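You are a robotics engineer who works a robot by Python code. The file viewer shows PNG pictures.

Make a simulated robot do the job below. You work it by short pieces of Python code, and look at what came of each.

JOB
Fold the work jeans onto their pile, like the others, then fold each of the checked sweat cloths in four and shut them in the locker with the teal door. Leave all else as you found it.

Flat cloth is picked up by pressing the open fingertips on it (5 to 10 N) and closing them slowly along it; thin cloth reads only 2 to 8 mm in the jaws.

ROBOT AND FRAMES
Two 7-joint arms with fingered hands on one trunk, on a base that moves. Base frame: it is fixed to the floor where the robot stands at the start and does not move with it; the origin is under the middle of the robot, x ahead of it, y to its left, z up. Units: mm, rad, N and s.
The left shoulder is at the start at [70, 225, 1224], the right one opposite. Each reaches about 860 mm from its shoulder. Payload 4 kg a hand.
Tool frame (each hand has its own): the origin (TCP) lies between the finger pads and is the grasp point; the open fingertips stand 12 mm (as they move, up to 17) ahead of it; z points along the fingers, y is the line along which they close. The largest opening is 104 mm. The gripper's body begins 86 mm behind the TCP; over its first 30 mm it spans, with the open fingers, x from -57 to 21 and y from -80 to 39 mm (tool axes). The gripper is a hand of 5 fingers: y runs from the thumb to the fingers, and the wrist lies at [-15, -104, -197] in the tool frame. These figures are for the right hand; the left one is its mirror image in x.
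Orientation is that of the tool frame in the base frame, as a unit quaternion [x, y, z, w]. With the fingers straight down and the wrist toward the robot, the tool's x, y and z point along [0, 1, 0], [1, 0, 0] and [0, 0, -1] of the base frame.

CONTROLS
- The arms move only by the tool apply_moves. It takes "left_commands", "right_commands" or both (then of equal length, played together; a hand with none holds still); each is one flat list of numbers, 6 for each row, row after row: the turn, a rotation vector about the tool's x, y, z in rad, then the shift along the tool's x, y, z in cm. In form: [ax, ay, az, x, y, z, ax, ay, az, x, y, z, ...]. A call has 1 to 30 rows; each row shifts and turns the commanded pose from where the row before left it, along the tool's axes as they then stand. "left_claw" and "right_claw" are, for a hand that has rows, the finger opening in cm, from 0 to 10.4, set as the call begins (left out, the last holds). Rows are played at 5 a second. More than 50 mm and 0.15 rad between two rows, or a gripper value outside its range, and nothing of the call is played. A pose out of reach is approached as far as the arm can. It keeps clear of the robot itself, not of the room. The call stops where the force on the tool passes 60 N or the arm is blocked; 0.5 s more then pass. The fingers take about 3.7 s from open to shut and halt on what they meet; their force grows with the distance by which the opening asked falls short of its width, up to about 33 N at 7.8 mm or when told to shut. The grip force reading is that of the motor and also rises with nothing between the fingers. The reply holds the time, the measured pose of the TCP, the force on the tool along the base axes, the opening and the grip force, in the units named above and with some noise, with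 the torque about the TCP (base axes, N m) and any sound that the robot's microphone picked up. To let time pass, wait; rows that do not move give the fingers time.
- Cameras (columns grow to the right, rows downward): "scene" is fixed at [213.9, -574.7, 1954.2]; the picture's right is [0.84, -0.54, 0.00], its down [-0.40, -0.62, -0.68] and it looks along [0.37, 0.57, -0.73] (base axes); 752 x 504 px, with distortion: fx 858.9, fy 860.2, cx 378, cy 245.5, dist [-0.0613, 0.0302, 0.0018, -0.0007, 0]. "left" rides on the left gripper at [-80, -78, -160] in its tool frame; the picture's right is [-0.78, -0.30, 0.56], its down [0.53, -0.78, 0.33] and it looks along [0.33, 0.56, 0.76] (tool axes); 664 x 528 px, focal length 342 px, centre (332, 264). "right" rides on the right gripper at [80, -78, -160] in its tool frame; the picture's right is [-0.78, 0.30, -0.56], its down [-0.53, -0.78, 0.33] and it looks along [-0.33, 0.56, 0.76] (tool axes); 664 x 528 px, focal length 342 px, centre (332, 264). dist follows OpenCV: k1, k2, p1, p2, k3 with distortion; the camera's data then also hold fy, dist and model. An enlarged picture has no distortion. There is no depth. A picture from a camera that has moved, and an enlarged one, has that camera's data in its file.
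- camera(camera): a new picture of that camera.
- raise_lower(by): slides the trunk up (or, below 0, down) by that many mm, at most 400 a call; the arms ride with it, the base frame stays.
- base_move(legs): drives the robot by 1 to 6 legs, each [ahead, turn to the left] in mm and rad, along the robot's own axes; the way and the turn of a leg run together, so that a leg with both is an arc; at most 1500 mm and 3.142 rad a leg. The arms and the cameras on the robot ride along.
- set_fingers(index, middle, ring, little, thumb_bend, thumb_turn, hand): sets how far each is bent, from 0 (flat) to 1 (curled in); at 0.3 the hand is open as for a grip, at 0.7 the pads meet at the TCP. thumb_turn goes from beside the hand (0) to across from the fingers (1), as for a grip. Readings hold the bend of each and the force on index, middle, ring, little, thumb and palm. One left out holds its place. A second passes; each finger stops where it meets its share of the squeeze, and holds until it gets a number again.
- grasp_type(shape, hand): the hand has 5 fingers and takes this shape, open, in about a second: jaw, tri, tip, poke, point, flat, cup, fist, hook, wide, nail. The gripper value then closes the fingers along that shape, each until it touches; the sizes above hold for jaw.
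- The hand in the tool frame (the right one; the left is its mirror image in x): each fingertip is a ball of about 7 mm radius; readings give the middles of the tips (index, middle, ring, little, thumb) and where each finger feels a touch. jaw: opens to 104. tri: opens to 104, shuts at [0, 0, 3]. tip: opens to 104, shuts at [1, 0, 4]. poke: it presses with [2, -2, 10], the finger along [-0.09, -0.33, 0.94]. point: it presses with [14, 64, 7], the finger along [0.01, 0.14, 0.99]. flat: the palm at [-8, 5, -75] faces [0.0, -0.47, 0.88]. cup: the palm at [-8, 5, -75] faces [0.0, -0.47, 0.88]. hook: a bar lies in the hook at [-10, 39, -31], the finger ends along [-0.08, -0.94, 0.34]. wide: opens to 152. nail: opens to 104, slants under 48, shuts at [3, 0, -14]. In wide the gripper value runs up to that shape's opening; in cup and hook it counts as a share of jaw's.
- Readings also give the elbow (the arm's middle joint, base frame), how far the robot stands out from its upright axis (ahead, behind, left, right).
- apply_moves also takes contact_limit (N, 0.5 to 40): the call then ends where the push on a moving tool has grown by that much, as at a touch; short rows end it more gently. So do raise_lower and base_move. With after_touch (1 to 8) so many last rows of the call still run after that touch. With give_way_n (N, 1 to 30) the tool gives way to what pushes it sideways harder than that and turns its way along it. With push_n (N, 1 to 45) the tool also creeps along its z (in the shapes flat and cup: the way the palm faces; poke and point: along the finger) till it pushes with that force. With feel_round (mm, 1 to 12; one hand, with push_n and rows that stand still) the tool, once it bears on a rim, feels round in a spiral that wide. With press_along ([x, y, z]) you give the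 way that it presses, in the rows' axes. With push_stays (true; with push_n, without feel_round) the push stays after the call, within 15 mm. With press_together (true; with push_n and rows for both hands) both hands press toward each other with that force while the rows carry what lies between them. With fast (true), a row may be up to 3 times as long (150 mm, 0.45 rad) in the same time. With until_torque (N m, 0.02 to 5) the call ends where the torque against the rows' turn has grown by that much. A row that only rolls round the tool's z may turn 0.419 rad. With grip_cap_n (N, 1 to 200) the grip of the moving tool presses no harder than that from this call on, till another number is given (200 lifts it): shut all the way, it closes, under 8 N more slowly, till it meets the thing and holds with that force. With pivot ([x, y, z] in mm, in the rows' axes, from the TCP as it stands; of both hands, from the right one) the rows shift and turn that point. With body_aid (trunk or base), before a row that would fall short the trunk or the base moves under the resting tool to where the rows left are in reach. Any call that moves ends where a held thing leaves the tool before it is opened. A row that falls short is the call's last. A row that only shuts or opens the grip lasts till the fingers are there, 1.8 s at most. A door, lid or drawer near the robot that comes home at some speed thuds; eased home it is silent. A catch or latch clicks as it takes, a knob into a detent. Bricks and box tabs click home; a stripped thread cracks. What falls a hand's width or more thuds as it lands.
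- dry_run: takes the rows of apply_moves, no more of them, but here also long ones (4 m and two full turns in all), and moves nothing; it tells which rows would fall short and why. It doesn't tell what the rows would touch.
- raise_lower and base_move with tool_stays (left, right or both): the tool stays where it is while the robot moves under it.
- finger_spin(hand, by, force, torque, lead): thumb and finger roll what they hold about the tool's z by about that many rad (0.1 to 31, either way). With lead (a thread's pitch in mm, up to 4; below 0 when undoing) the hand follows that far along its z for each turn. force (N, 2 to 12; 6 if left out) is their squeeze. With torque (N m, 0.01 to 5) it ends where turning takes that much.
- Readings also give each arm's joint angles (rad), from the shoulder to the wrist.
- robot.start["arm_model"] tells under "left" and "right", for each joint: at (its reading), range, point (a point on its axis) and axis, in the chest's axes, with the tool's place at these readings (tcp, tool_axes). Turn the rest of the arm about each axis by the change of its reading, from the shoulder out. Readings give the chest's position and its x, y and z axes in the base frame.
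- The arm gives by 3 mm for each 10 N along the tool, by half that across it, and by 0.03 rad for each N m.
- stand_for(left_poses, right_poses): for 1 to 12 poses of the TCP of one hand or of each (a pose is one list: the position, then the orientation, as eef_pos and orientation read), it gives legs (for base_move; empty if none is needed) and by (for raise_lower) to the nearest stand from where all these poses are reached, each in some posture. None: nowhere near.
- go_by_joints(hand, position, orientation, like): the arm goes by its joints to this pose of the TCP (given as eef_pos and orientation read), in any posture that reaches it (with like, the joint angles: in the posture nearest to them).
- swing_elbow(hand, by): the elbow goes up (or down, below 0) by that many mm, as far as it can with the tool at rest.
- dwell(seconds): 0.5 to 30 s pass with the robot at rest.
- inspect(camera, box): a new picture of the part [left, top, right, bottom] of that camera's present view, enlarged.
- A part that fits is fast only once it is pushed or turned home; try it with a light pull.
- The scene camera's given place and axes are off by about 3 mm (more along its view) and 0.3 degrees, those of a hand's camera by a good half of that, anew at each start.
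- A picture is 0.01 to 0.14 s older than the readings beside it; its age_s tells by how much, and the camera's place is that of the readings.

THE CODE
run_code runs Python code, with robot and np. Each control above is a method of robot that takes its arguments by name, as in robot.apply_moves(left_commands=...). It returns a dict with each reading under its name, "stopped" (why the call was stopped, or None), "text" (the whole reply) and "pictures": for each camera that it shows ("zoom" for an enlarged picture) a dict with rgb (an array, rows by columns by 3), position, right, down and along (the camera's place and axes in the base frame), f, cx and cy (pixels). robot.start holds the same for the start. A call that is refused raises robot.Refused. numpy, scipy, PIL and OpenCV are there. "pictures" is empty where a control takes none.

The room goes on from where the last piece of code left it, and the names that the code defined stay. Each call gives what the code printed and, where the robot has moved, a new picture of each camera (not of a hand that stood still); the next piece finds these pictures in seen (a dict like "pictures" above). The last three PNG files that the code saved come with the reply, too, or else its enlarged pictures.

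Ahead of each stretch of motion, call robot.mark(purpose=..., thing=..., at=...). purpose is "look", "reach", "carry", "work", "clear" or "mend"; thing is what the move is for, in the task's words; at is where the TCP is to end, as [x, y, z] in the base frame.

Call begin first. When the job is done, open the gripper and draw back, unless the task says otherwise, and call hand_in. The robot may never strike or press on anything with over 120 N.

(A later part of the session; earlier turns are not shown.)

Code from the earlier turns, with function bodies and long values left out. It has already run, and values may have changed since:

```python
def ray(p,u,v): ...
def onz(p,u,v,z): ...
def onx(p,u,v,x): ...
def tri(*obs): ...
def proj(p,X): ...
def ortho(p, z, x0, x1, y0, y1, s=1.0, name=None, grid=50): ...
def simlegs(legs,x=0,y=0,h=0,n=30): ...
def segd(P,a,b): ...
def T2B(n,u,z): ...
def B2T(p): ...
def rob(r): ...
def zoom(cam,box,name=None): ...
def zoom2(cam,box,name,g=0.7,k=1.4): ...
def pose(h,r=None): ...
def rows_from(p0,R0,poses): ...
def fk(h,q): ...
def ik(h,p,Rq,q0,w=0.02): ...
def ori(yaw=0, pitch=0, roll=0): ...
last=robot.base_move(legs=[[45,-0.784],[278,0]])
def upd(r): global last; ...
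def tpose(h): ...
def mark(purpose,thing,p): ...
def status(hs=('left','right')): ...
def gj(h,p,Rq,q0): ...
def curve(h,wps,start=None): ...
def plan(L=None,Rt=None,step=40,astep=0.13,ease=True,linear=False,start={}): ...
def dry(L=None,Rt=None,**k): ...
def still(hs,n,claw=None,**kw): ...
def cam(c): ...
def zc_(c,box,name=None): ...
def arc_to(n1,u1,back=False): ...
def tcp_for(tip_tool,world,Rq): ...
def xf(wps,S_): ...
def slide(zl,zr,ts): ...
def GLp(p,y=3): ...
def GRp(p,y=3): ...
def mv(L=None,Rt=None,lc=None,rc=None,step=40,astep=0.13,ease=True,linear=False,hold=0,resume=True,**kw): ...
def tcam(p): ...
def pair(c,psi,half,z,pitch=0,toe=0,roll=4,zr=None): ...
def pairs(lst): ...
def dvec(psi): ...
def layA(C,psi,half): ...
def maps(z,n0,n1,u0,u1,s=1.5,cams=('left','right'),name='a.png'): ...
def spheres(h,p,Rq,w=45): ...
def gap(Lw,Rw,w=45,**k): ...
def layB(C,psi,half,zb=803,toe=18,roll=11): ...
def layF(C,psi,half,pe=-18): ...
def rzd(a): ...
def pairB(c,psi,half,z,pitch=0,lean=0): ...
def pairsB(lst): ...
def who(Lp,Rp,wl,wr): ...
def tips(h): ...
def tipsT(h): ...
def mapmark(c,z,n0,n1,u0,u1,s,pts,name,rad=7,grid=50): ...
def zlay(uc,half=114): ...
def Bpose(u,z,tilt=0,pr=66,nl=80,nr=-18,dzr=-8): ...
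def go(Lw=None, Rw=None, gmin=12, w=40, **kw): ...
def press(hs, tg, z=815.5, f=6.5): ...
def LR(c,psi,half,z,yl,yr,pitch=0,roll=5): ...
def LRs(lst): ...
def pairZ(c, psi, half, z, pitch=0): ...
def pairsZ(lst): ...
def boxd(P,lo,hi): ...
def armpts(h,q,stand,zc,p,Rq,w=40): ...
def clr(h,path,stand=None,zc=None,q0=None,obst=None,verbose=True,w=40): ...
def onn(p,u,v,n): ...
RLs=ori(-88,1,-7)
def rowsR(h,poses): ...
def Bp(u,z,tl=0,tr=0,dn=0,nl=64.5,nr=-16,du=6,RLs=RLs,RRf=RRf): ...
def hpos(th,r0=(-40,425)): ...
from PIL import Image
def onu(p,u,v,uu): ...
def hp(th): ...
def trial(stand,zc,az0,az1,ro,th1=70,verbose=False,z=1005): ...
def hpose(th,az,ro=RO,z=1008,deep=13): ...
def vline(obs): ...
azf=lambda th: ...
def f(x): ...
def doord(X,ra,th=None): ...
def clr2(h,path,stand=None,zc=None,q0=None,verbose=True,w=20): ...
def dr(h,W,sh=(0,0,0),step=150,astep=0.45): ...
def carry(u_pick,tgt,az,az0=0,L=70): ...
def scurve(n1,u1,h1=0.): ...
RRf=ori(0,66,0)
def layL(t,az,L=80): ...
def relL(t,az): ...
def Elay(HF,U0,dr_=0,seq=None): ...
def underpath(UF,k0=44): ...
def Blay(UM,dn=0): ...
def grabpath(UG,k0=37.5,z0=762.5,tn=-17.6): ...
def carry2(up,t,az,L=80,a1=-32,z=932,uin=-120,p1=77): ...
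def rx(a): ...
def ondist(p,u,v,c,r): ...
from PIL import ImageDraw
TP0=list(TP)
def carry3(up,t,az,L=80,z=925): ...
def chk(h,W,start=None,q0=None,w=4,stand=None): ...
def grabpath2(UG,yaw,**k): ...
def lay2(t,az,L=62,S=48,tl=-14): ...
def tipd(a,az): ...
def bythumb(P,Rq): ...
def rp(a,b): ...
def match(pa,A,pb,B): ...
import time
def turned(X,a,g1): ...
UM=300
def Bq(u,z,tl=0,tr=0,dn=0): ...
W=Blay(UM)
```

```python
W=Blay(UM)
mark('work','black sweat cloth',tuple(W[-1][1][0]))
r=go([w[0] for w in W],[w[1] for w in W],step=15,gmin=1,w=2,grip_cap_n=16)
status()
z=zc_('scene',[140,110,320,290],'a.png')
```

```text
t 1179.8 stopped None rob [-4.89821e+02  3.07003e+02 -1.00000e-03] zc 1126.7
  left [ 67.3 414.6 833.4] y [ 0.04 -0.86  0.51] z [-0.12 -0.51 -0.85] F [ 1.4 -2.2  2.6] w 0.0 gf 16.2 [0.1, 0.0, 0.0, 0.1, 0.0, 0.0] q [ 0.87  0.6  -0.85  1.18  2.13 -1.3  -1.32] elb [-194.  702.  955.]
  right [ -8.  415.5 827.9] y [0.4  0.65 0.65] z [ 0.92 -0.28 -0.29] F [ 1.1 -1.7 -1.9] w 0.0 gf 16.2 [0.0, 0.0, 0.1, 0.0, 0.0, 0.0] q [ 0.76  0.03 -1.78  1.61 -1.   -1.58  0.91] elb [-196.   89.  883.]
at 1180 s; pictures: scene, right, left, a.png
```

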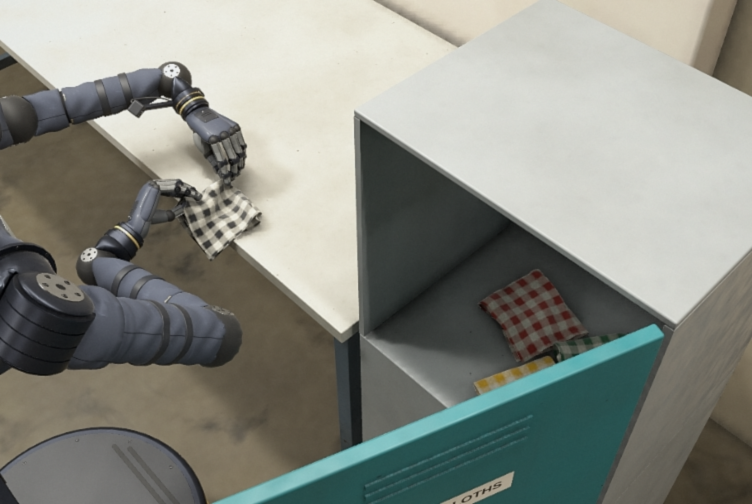

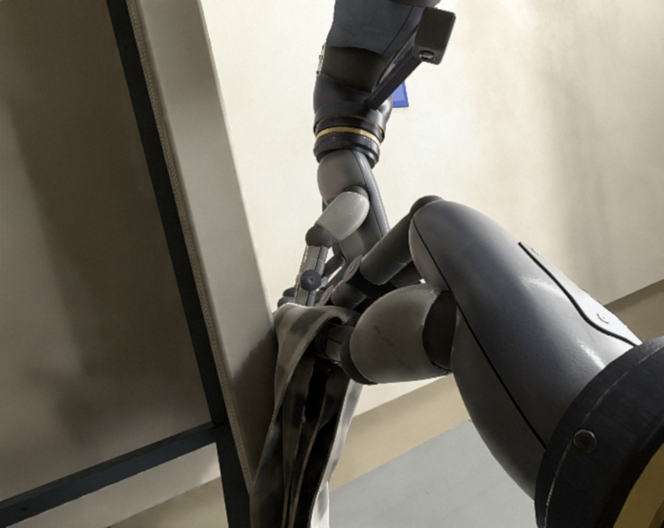

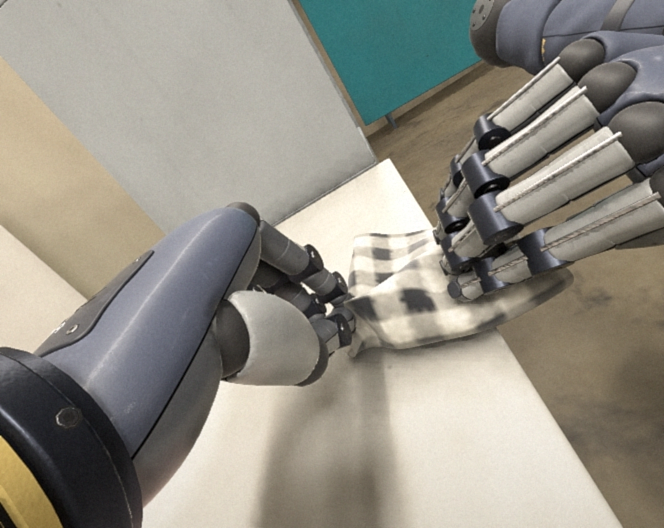

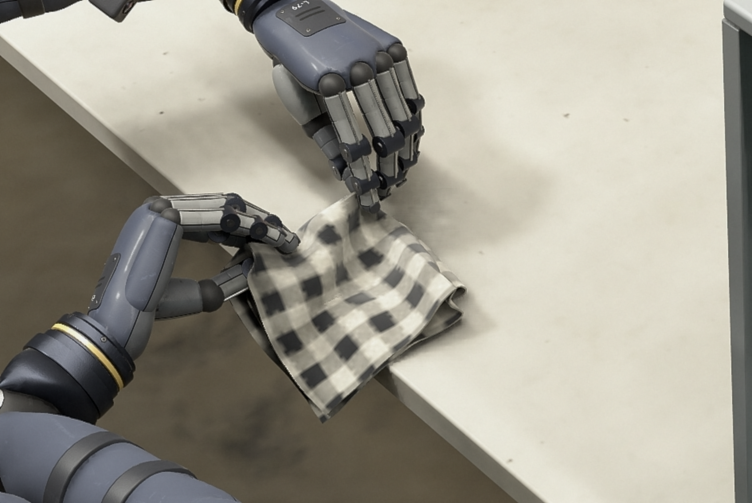

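```python
pR,qR=tpose('right');pL,qL=tpose('left')
r=mv([(pL+[9,4,-1],qL)],[(pR+[7,4,-1],qR)],step=6)
pR,qR=tpose('right');pL,qL=tpose('left')
mark('clear','black sweat cloth',tuple(pR+[-70,0,0]))
r=still(['right'],4,claw=14)
r=mv(None,[(pR+[-28,0,-1],qR),(pR+[-72,0,-2],qR)],step=12)
status()
z=zc_('scene',[140,110,320,290],'a.png')
```

```text
t 1184.1 stopped None rob [-4.89821e+02  3.07003e+02 -1.00000e-03] zc 1126.6
  left [ 76.  418.4 832.9] y [ 0.04 -0.86  0.51] z [-0.12 -0.51 -0.85] F [-0.5 -1.9  0.5] w 0.0 gf 16.0 [0.1, 0.0, 0.0, 0.0, 0.0, 0.0] q [ 0.89  0.58 -0.85  1.12  2.12 -1.33 -1.34] elb [-188.  697.  957.]
  right [-72.3 419.5 824.9] y [0.4  0.65 0.65] z [ 0.92 -0.28 -0.29] F [ 0.7 -0.9 -1.4] w 13.4 gf 0.0 [0.0, 0.0, 0.0, 0.0, 0.1, 0.1] q [ 0.63  0.01 -1.82  1.69 -1.12 -1.67  0.81] elb [-227.   95.  858.]
at 1184 s; pictures: scene, right, left, a.png
```

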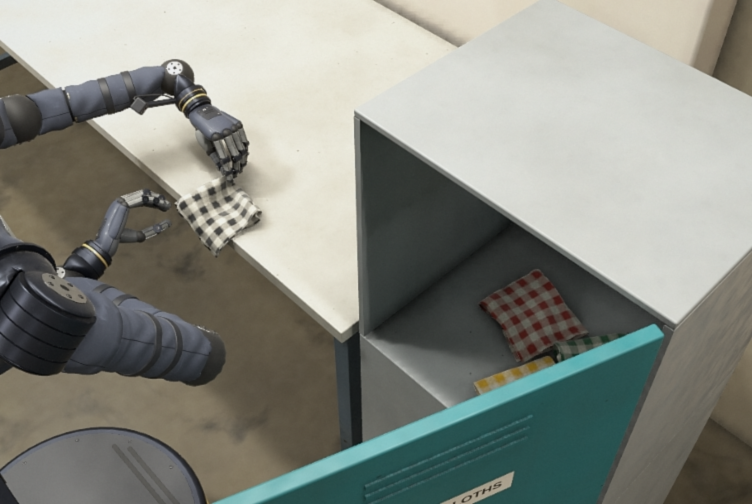

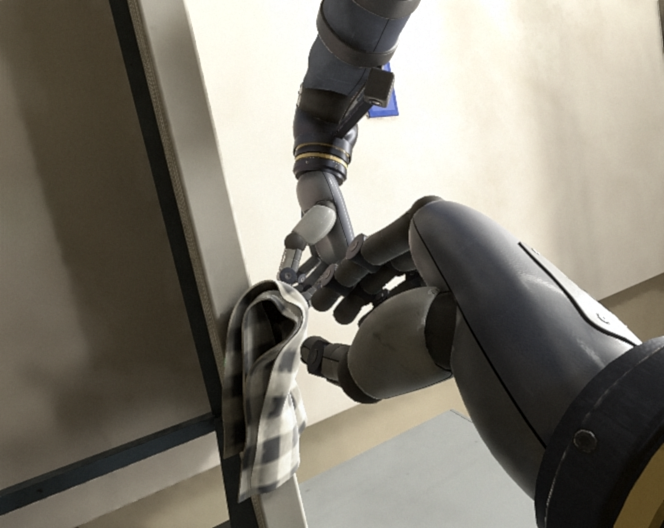

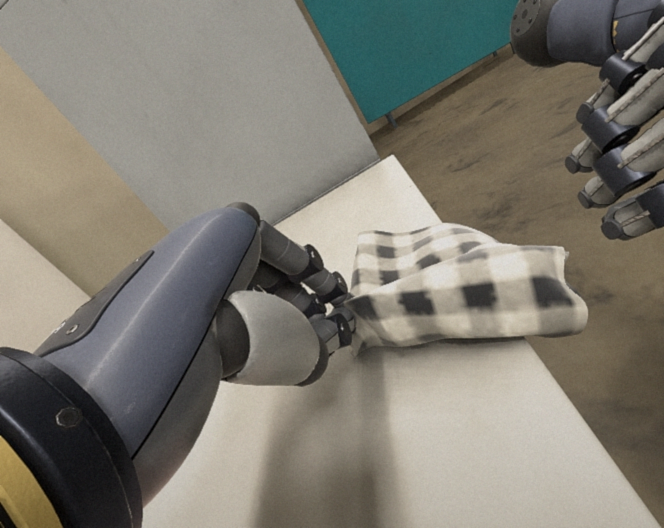

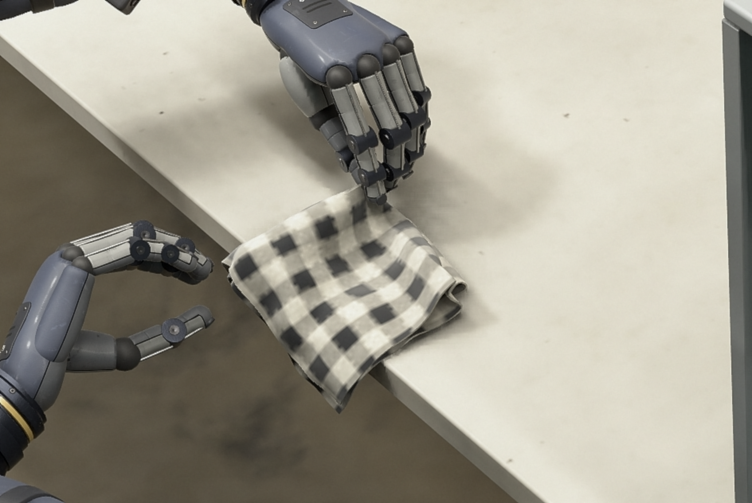

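```python
mark('clear','black sweat cloth',(85,465,915))
r=still(['left'],5,claw=22)
r=go([(pL+[1,12,14],qL),((80,448,880),rx(-22)*RLs),((85,465,915),rx(-10)*RLs)],[((-78,412,820),rx(-38)*RRf),((-80,390,800),rx(-18)*RRf),((-78,UM+62,786),RRf)],rc=62,step=18,w=40)
status()
maps(808,-80,130,260,470,s=2.6,cams=('left','scene'))
z=zc_('right',[170,190,400,400],'b.png');zs=zc_('scene',[165,160,285,265],'c.png')
```

```text
t 1188.0 stopped None rob [-4.89821e+02  3.07003e+02 -1.00000e-03] zc 1126.1
  left [ 86.  465.3 915.2] y [ 0.04 -0.98  0.19] z [-0.12 -0.19 -0.97] F [ 0.8 -1.2  0.5] w 22.0 gf 0.1 [0.0, 0.0, 0.2, 0.1, 0.0, 0.0] q [ 1.17  0.66 -0.98  1.24  1.95 -1.46 -1.02] elb [-164.  719. 1032.]
  right [-78.1 362.2 785.9] y [0.41 0.   0.91] z [ 0.91 -0.   -0.41] F [ 0.4  0.3 -1. ] w 61.9 gf 0.0 [0.1, 0.0, 0.0, 0.0, 0.0, 0.0] q [ 0.41  0.18 -1.68  1.67 -1.4  -1.66  1.66] elb [-290.   42.  824.]
at 1188 s; pictures: scene, right, left, a.png, b.png, c.png
```

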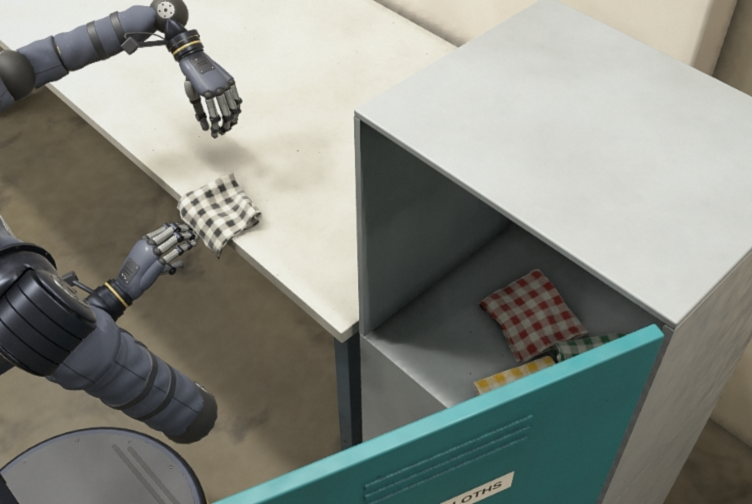

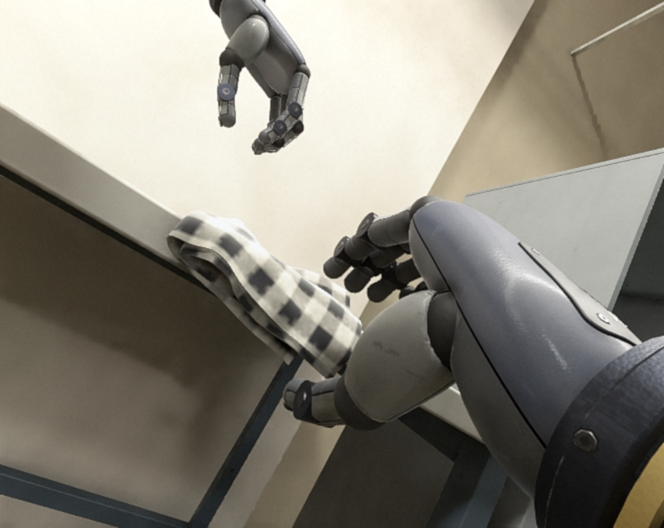

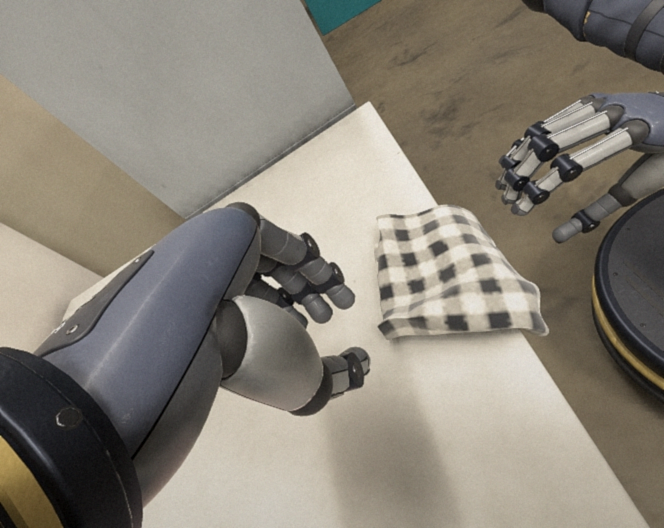

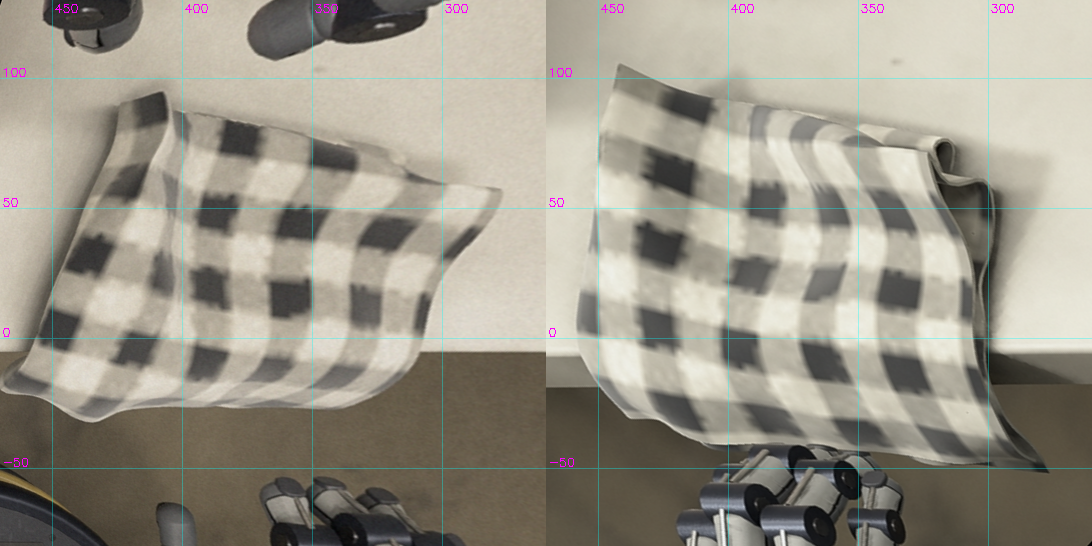

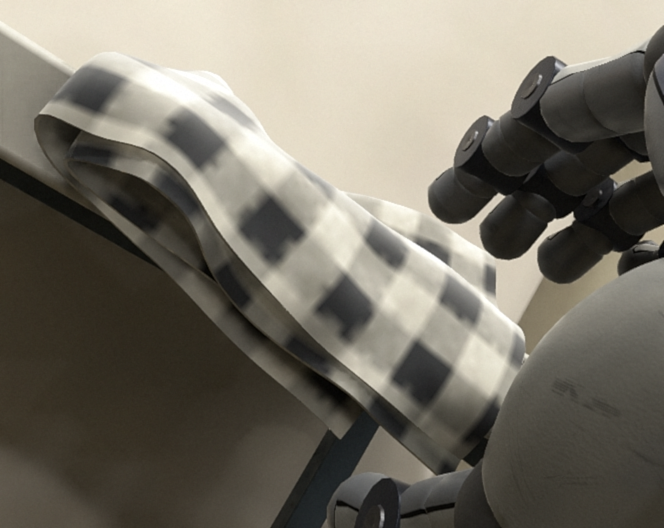

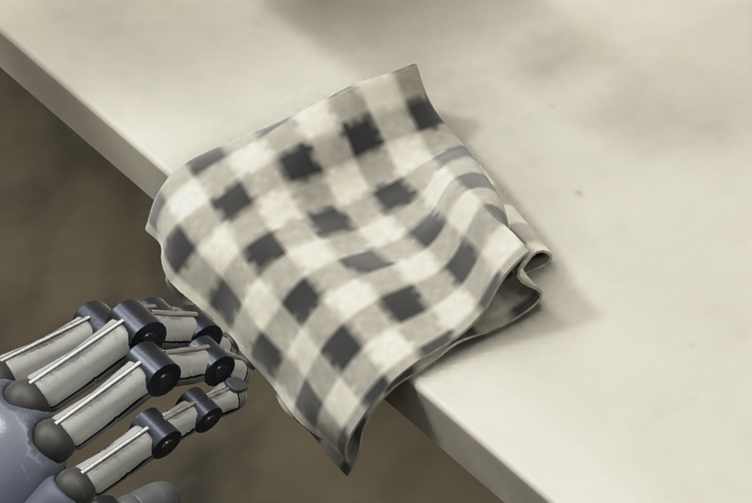

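```python
im=Image.open('b.png').convert('RGB');d=ImageDraw.Draw(im)
for nn,col in ((-14,(0,0,255)),(-32,(0,160,0))):
  for zz in (760,770,780,790):
    uv=proj(z,[[nn,u,zz] for u in range(320,451,10)])
    d.line([tuple(x[:2]) for x in uv],fill=col,width=1);d.text(tuple(uv[-1][:2]),str(zz),fill=col)
  for u in (340,380,420):
    uv=proj(z,[[nn,u,755],[nn,u,795]]);d.line([tuple(x[:2]) for x in uv],fill=col);d.text(tuple(uv[0][:2]),str(u),fill=col)
im.save('a.png')
print('top NR corner',tri((z,472,465),(zs,347,475)),'NL',tri((z,36,120),(zs,148,228)))
zl=zc_('left',[365,190,565,350],'c.png')
print('FL',tri((zl,*((np.array([379,326])-[365,190])*664/200)),(zs,415,66)))
```

```text
top NR corner (array([-32.5, 312. , 765. ]), [0.1, 0.1]) NL (array([-19.2, 459.2, 785.4]), [0.1, 0.1])
FL (array([ 90.5, 420.6, 828.3]), [2.1, 2.1])
at 1188 s; pictures: a.png, c.png
```

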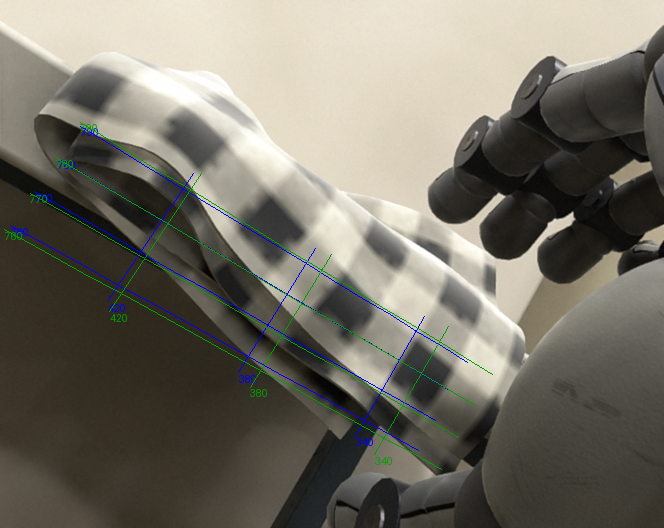

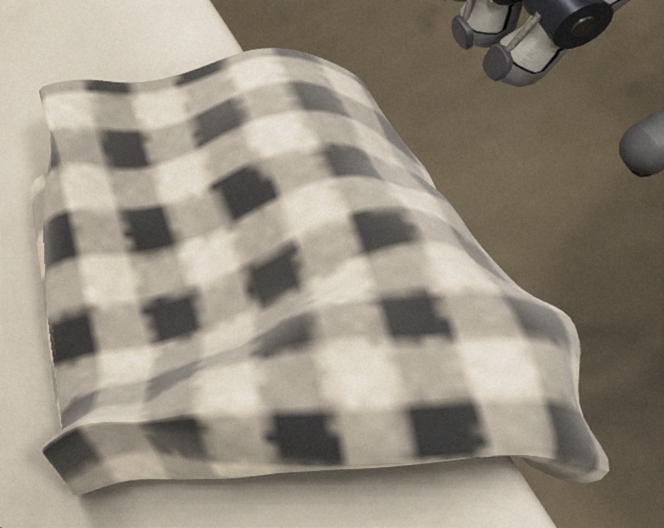

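```python
UG=383
TP=[(-1,746),(-3,753),(-8,759),(-15,765),(-21,772),(-24,779),(-25.5,785),(-26,790),(-26,794),(-25.5,797),(-25,799),(-25,800.5),(-25,801.5),(-25,801.5),(-25,801.5),(-25,801.5)]
UP=underpath(UG);TP=TP0
mark('reach','black sweat cloth',tuple(UP[-1][0]))
r=go(None,[((-68,UG-8,782),RRf)],rc=75,step=9,w=75)
r=go(None,[((-30,UG,781),RRf),((15,UG,781.5),RRf)],step=20,w=75)
status(['right']);print(tipsT('right').round(1))
z=zc_('right',[120,150,440,470],'a.png')
```

```text
t 1190.5 stopped None rob [-4.89821e+02  3.07003e+02 -1.00000e-03] zc 1126.7
  right [ 14.9 383.9 781.4] y [0.4  0.   0.92] z [ 0.92  0.01 -0.4 ] F [-0.3 -1.4 -2.5] w 75.3 gf 0.1 [0.0, 0.0, 0.1, 0.0, 0.1, 0.1] q [ 0.53  0.09 -1.57  1.44 -1.28 -1.5   1.79] elb [-252.   69.  841.]
[[ 3.710e+01  3.899e+02  8.201e+02]
 [ 3.630e+01  3.723e+02  8.198e+02]
 [ 3.390e+01  3.562e+02  8.220e+02]
 [ 2.190e+01  3.420e+02  8.273e+02]
 [-3.000e-01  3.840e+02  7.395e+02]]
at 1190 s; pictures: scene, right, a.png
```

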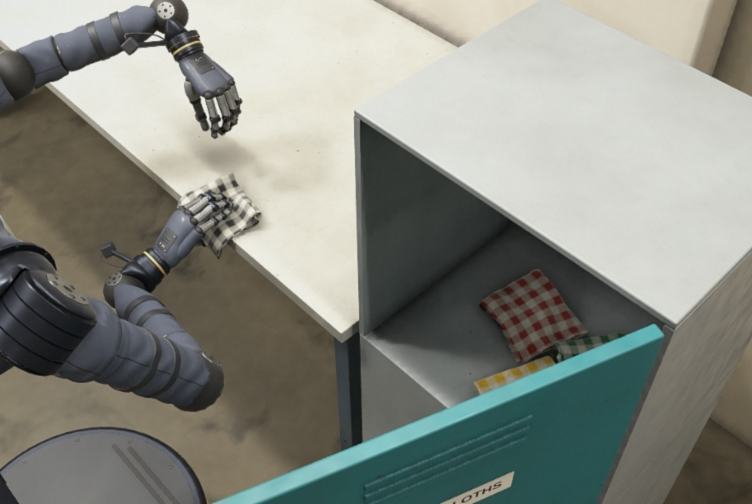

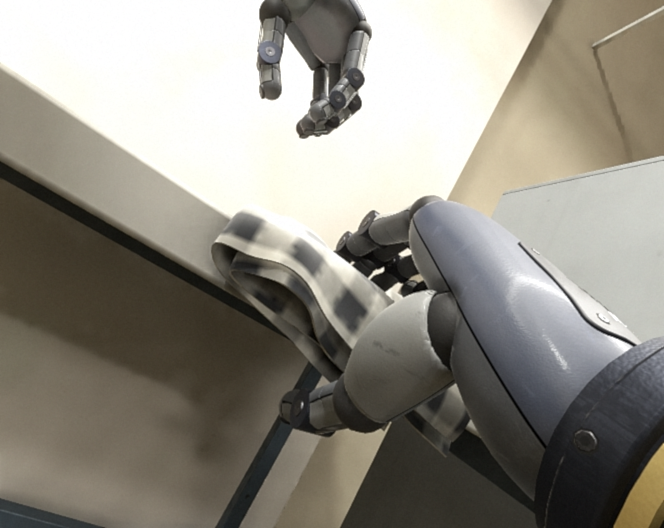

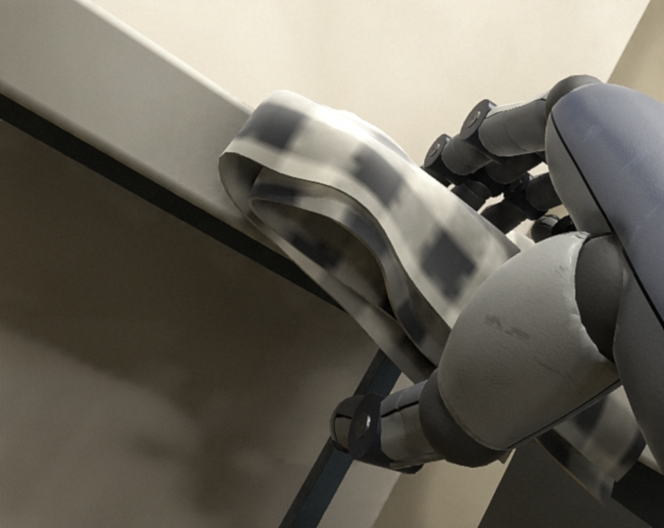

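```python
r=upd(robot.apply_moves(right_commands=rowsR('right',UP),right_claw=0,grip_cap_n=22))
status(['right']);print(np.array(last['right_fingertips']).round(1))
z=zc_('right',[130,200,480,480],'a.png');zs=zc_('scene',[160,160,290,270],'b.png')
```

```text
t 1194.1 stopped None rob [-4.89821e+02  3.07003e+02 -1.00000e-03] zc 1126.7
  right [-24.6 382.8 809.9] y [ 0.41 -0.    0.91] z [ 0.91 -0.   -0.41] F [ 1.2 -1.2 -1.5] w 0.0 gf 22.5 [0.0, 0.0, 0.1, 0.0, 0.0, 0.0] q [ 0.5   0.12 -1.59  1.62 -1.3  -1.57  1.65] elb [-262.   61.  836.]
[[  5.9   1.6   4.1]
 [-10.5   3.2   5.3]
 [-28.6  -0.4  -0.1]
 [-42.9  41.5 -11.9]
 [  0.8 -11.8   3.7]]
at 1195 s; pictures: scene, right, a.png, b.png
```

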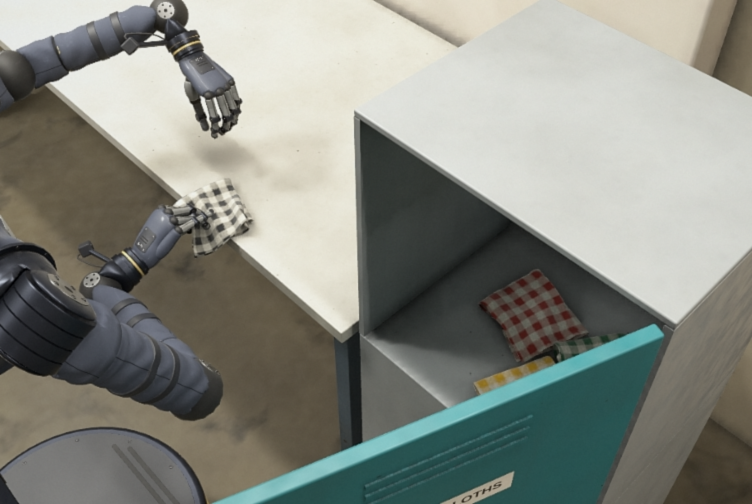

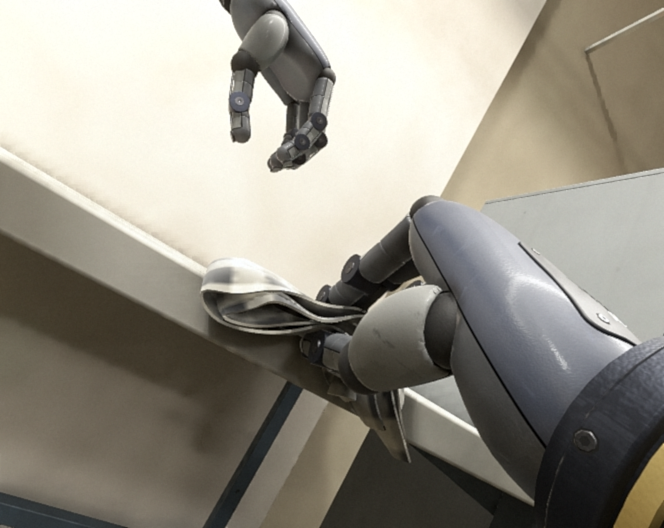

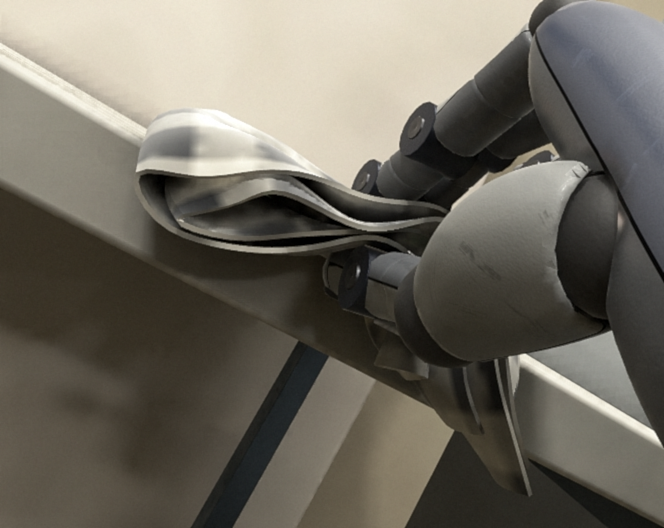

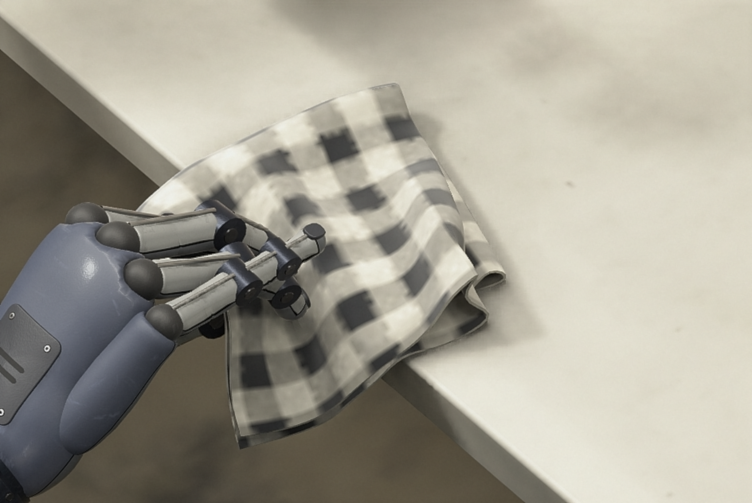

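```python
W=[((-18,UG,836),ori(0,64,0)),((5,UG-10,880),ori(0,54,0)),((18,UG-45,935),ori(0,36,0)),((10,285,962),ori(0,18,0))]
chk('right',W)
mark('carry','black sweat cloth',(65,-130,823))
r=go(None,W,step=20,astep=0.11,w=4);time.sleep(0.8);status(['right'])
zs=zc_('scene',[170,130,320,260],'a.png')
```

```text
err 0.01 jlim 0.05 wall 157.0 floor 178.0 door 338.0 table 9.0
t 1197.7 stopped None rob [-4.89821e+02  3.07003e+02 -1.00000e-03] zc 1125.9
  right [ 10.  285.3 962.1] y [0.95 0.01 0.31] z [ 0.31 -0.   -0.95] F [-0.4  1.  -1.9] w 0.0 gf 22.2 [0.0, 0.0, 0.1, 0.1, 0.0, 0.1] q [ 0.74  0.1  -0.83  2.19 -0.1  -1.96  0.78] elb [-188.   61.  890.]
at 1199 s; pictures: scene, right, a.png
```

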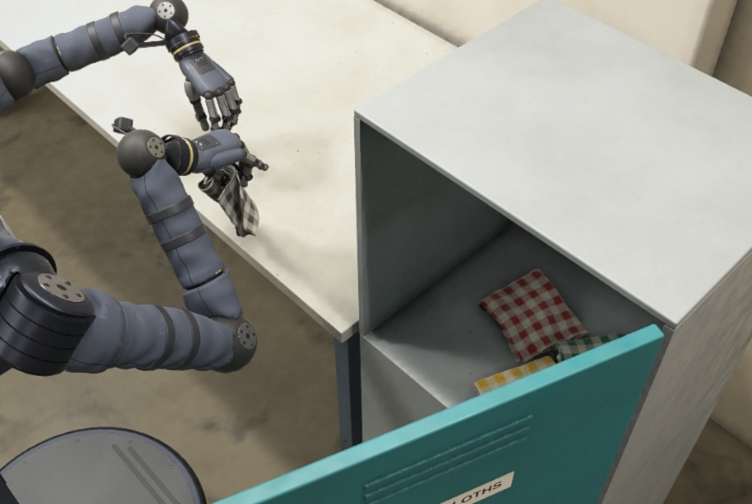

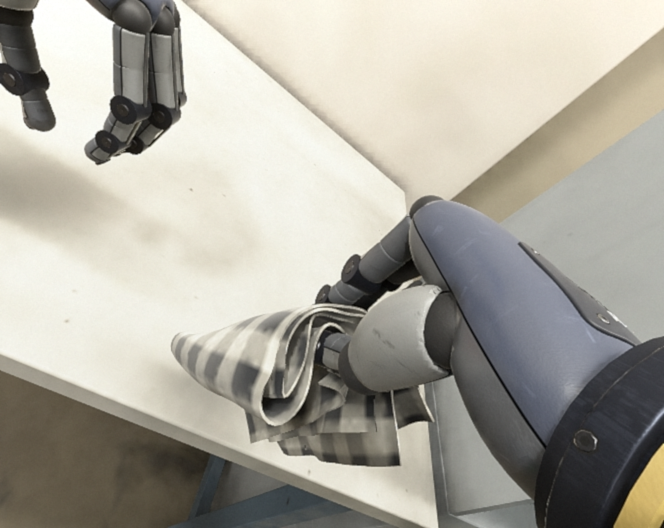

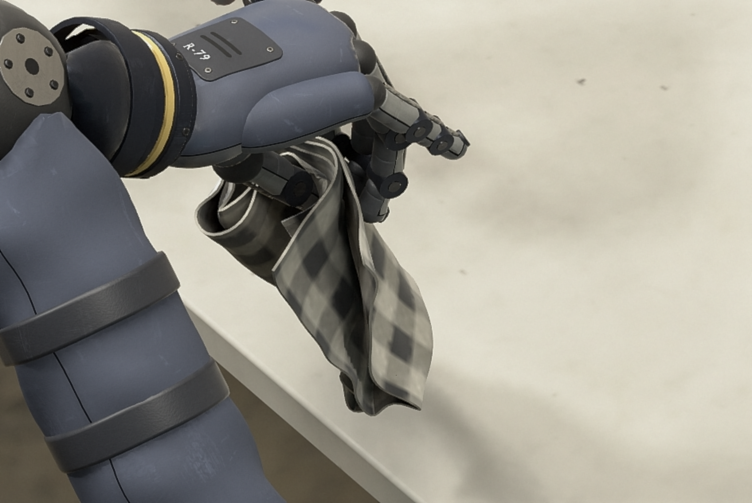

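```python
z=zc_('right',[160,270,450,500],'a.png');pl=cam('left');uv=proj(pl,[[10,285,900]])[0];print(uv.round())
zl=zc_('left',[max(0,uv[0]-110),max(0,uv[1]-100),min(664,uv[0]+110),min(528,uv[1]+90)],'b.png');zs=zc_('scene',[190,150,280,245],'c.png')
```

```text
[382. 132. 307.]
at 1200 s; pictures: a.png, b.png, c.png
```

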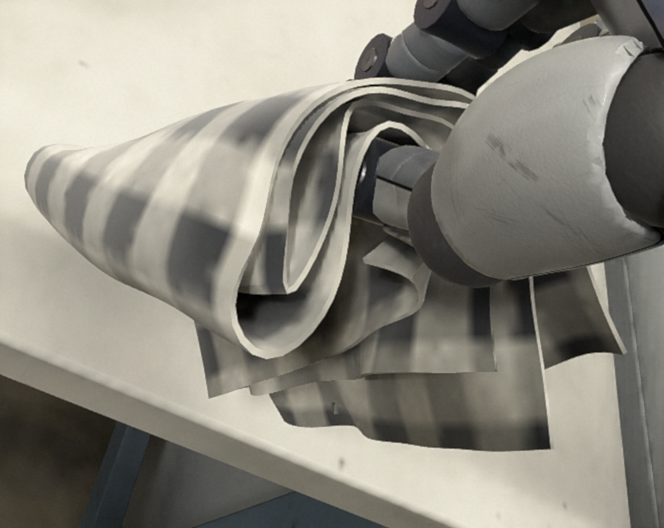

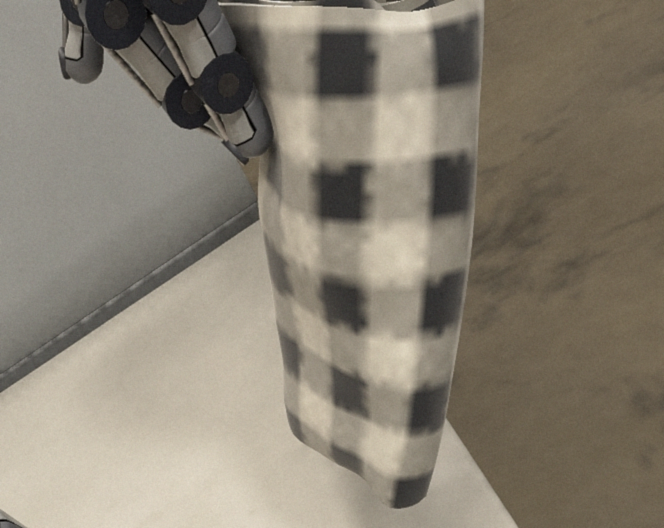

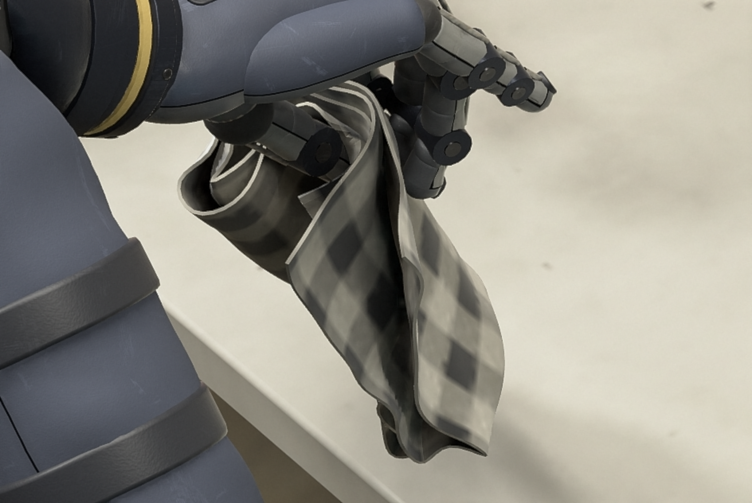

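```python
W=[((-12,225,952),ori(-8,45,0)),((-48,140,938),ori(-18,70,0)),((-86,20,932),ori(-30,76,0)),((-90,-70,932),ori(-32,76,0)),((-48,-142,934),ori(-30,74,0))]
chk('right',W)
r=go(None,W,step=28,w=4);time.sleep(0.5);status(['right'])
q,out=clr2('right',[tpose('right')],w=4)
zs=zc_('scene',[340,300,480,420],'a.png');z=zc_('right',[100,260,460,528],'b.png')
```

```text
err 0.01 jlim 0.08 wall 91.0 floor 131.0 door 24.0 table 122.0
t 1204.5 stopped None rob [-4.89821e+02  3.07003e+02 -1.00000e-03] zc 1126.2
  right [ -49.5 -142.6  932.8] y [ 0.24 -0.14  0.96] z [ 0.83 -0.48 -0.27] F [ 0.1 -0.  -1.1] w 0.0 gf 22.0 [0.1, 0.0, 0.0, 0.0, 0.0, 0.1] q [-0.07  1.42 -0.82  2.22 -1.13 -1.67  2.12] elb [-411. -244. 1060.]
[ -50. -143.  933.] 0.0 0.0 [-0.07  1.42 -0.82  2.21 -1.13 -1.67  2.13] elb [-412. -242. 1061.] wall 114 floor 130 door 21 table 162
at 1205 s; pictures: scene, right, a.png, b.png
```

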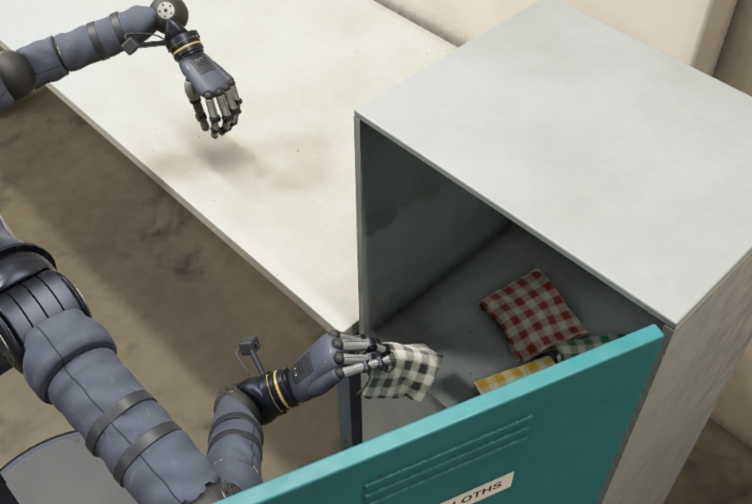

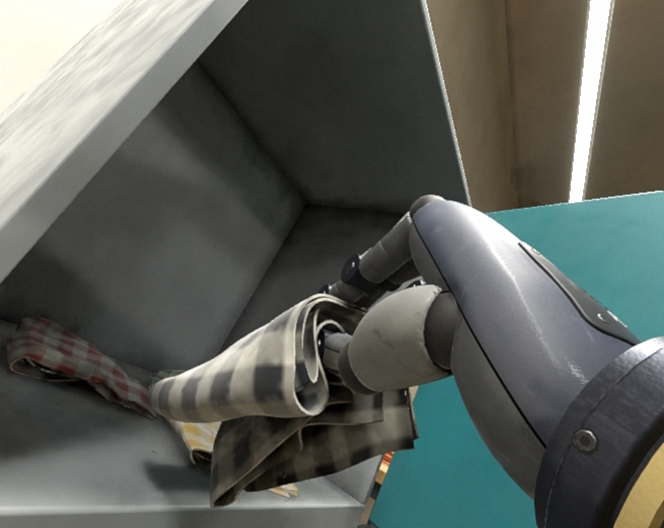

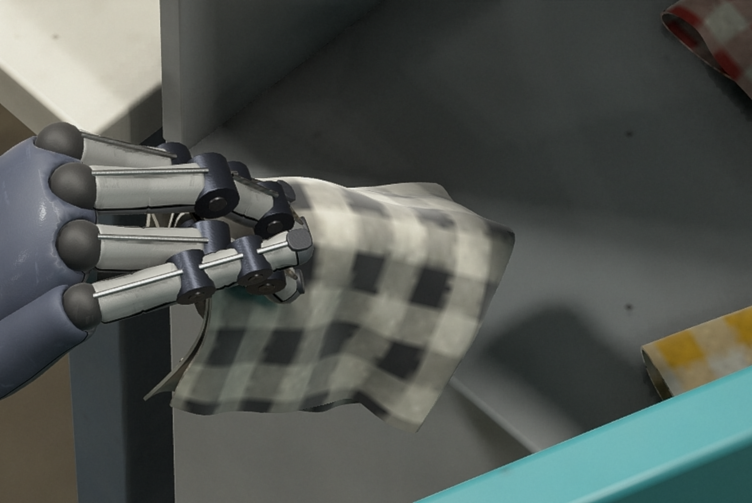

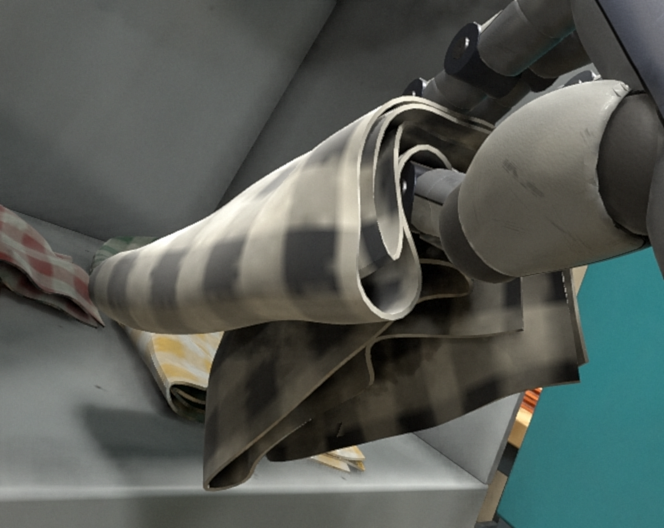

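```python
status()
```

```text
t 1204.5 stopped None rob [-4.89821e+02  3.07003e+02 -1.00000e-03] zc 1126.2
  left [ 85.4 464.5 915.1] y [ 0.03 -0.98  0.19] z [-0.12 -0.19 -0.97] F [ 0.6 -0.   0.8] w 22.0 gf 0.0 [0.0, 0.0, 0.0, 0.0, 0.0, 0.0] q [ 1.17  0.66 -0.98  1.24  1.95 -1.46 -1.02] elb [-164.  719. 1032.]
  right [ -49.5 -142.6  932.8] y [ 0.24 -0.14  0.96] z [ 0.83 -0.48 -0.27] F [ 0.1 -0.  -1.1] w 0.0 gf 22.0 [0.1, 0.0, 0.0, 0.0, 0.0, 0.1] q [-0.07  1.42 -0.82  2.22 -1.13 -1.67  2.12] elb [-411. -244. 1060.]
at 1205 s; pictures: none, as the robot has not moved
```

```python
for c in ['scene','right','left']:
    p=cam(c);Image.fromarray(p['rgb']).save(c+'_n.png')
```

```text
at 1205 s; pictures: scene_n.png, right_n.png, left_n.png
```

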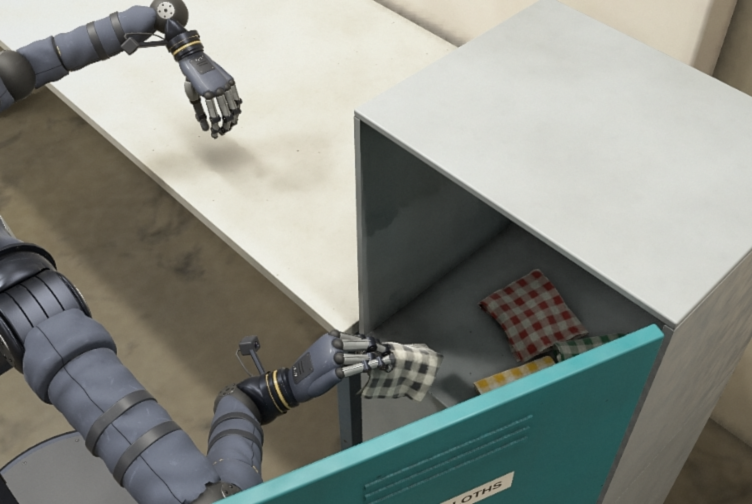

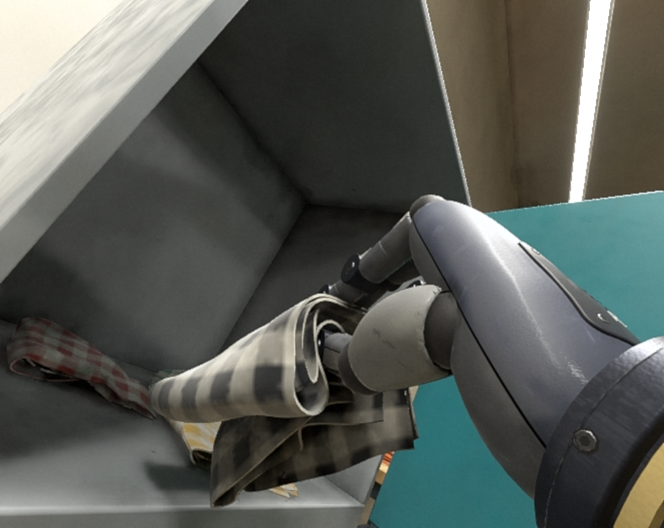

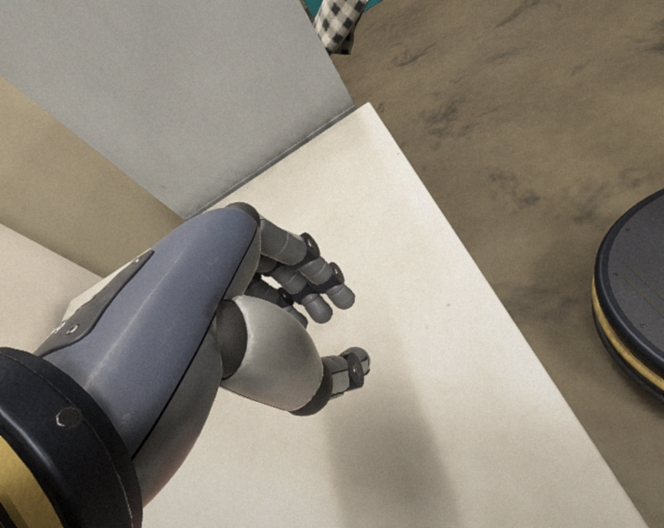

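```python
ps=zc_('scene',[330,310,480,420],'s1.png');pr=zc_('right',[130,270,450,525],'r1.png')
print(ps['rgb'].shape,pr['rgb'].shape)
print(tipsT('right').round())
```

```text
(503, 752, 3) (528, 664, 3)
[[ -43. -140.  933.]
 [ -48. -153.  934.]
 [ -64. -167.  932.]
 [ -71. -179.  975.]
 [ -50. -141.  920.]]
at 1205 s; pictures: s1.png, r1.png
```

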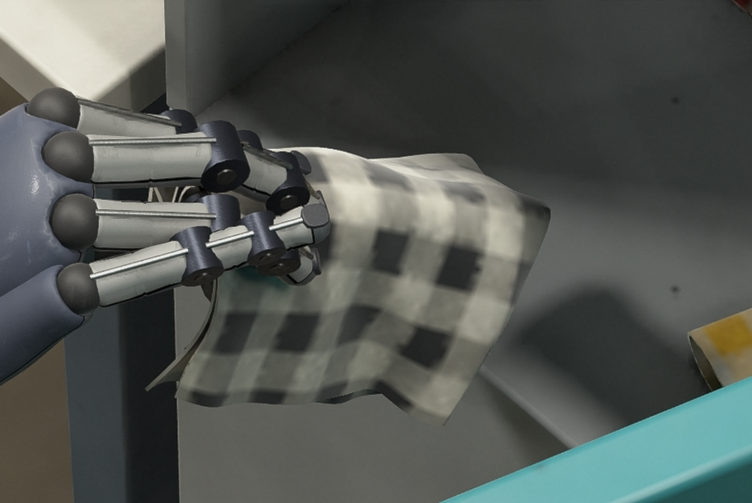

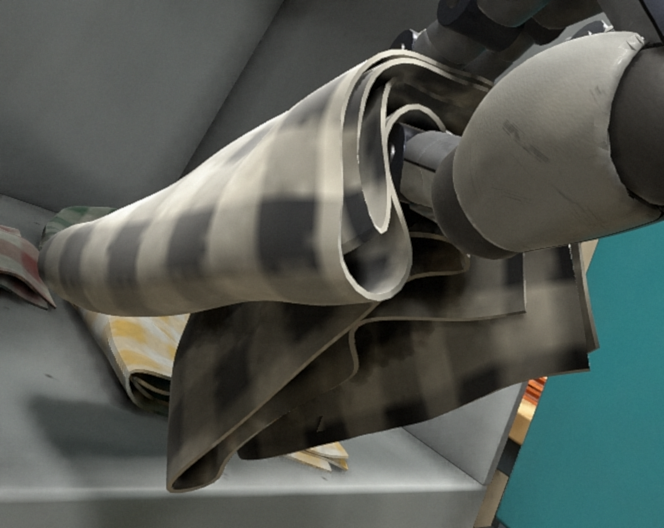

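```python
FL=tri((ps,550,212),(pr,42,268));FR=tri((ps,446,424),(pr,168,490));NR=tri((ps,178,398),(pr,590,368));NR2=tri((ps,147,390),(pr,596,348))
p0,R0=tpose('right')
for k,v in dict(FL=FL,FR=FR,NR=NR,NR2=NR2).items():
    print(k,v,'rel',(v[0]-p0).round(),'tool',R0.inv().apply(v[0]-p0).round())
print(R0.apply(np.eye(3)).round(2))
pl=zc_('left',[290,0,400,80],'l1.png')
def camp(p,Rq): return np.array(p)+Rq.apply([80,-78,-160])
def path(t=(75,-128),az=5,L=60,S=55,tl=25):
    d=np.array([np.cos(np.radians(az)),np.sin(np.radians(az))]);lf=np.array([-d[1],d[0]]);t=np.array(t,float)
    out=[]
    for f,s,z_,p,k in ((1,1,925,60,1),(0.95,0.9,903,58,1),(0.8,0.68,884,55,1),(0.58,0.42,865,51,0.85),(0.33,0.18,847,46,0.55),(0.1,0.04,831,42,0.2),(0,0,823.5,40,0)):
        out.append(((*(t+L*f*d-S*s*lf),z_),tipd(tl*k,az)*ori(az,p,0)))
    return out
W=[((30,-170,935),tipd(10,-12)*ori(-12,70,0))]+path()
for p,q in W: print(np.round(p),'cam',camp(p,q).round())
q,out=chk('right',W)
```

```text
FL (array([  69.3, -159.5,  841.7]), [3.4, 3.4]) rel [119. -17. -91.] tool [ 45. -57. 132.]
FR (array([  -4.6, -183.8,  812.3]), [1.8, 1.8]) rel [  45.  -41. -120.] tool [-13. -99.  90.]
NR (array([-108. , -159.4,  901.6]), [4.4, 4.4]) rel [-58. -17. -31.] tool [-44. -41. -32.]
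NR2 (array([-112.1, -151.2,  904.9]), [2.2, 2.2]) rel [-63.  -9. -28.] tool [-39. -40. -40.]
[[ 0.5   0.86  0.  ]
 [ 0.24 -0.14  0.96]
 [ 0.83 -0.48 -0.27]]
[  30 -170  935] cam [-126.  -53.  931.]
[ 140. -178.  925.] cam [ -43. -126.  970.]
[ 136. -172.  903.] cam [ -46. -123.  954.]
[ 126. -161.  884.] cam [ -54. -116.  943.]
[ 112. -148.  865.] cam [ -66. -103.  931.]
[  96. -136.  847.] cam [-79. -87. 919.]
[  81. -130.  831.] cam [-90. -70. 904.]
[  75. -128.  824.] cam [-94. -62. 896.]
err 11.89 jlim 0.03 wall 72.0 floor 5.0 door 18.0 table 116.0
at 1205 s; pictures: l1.png
```

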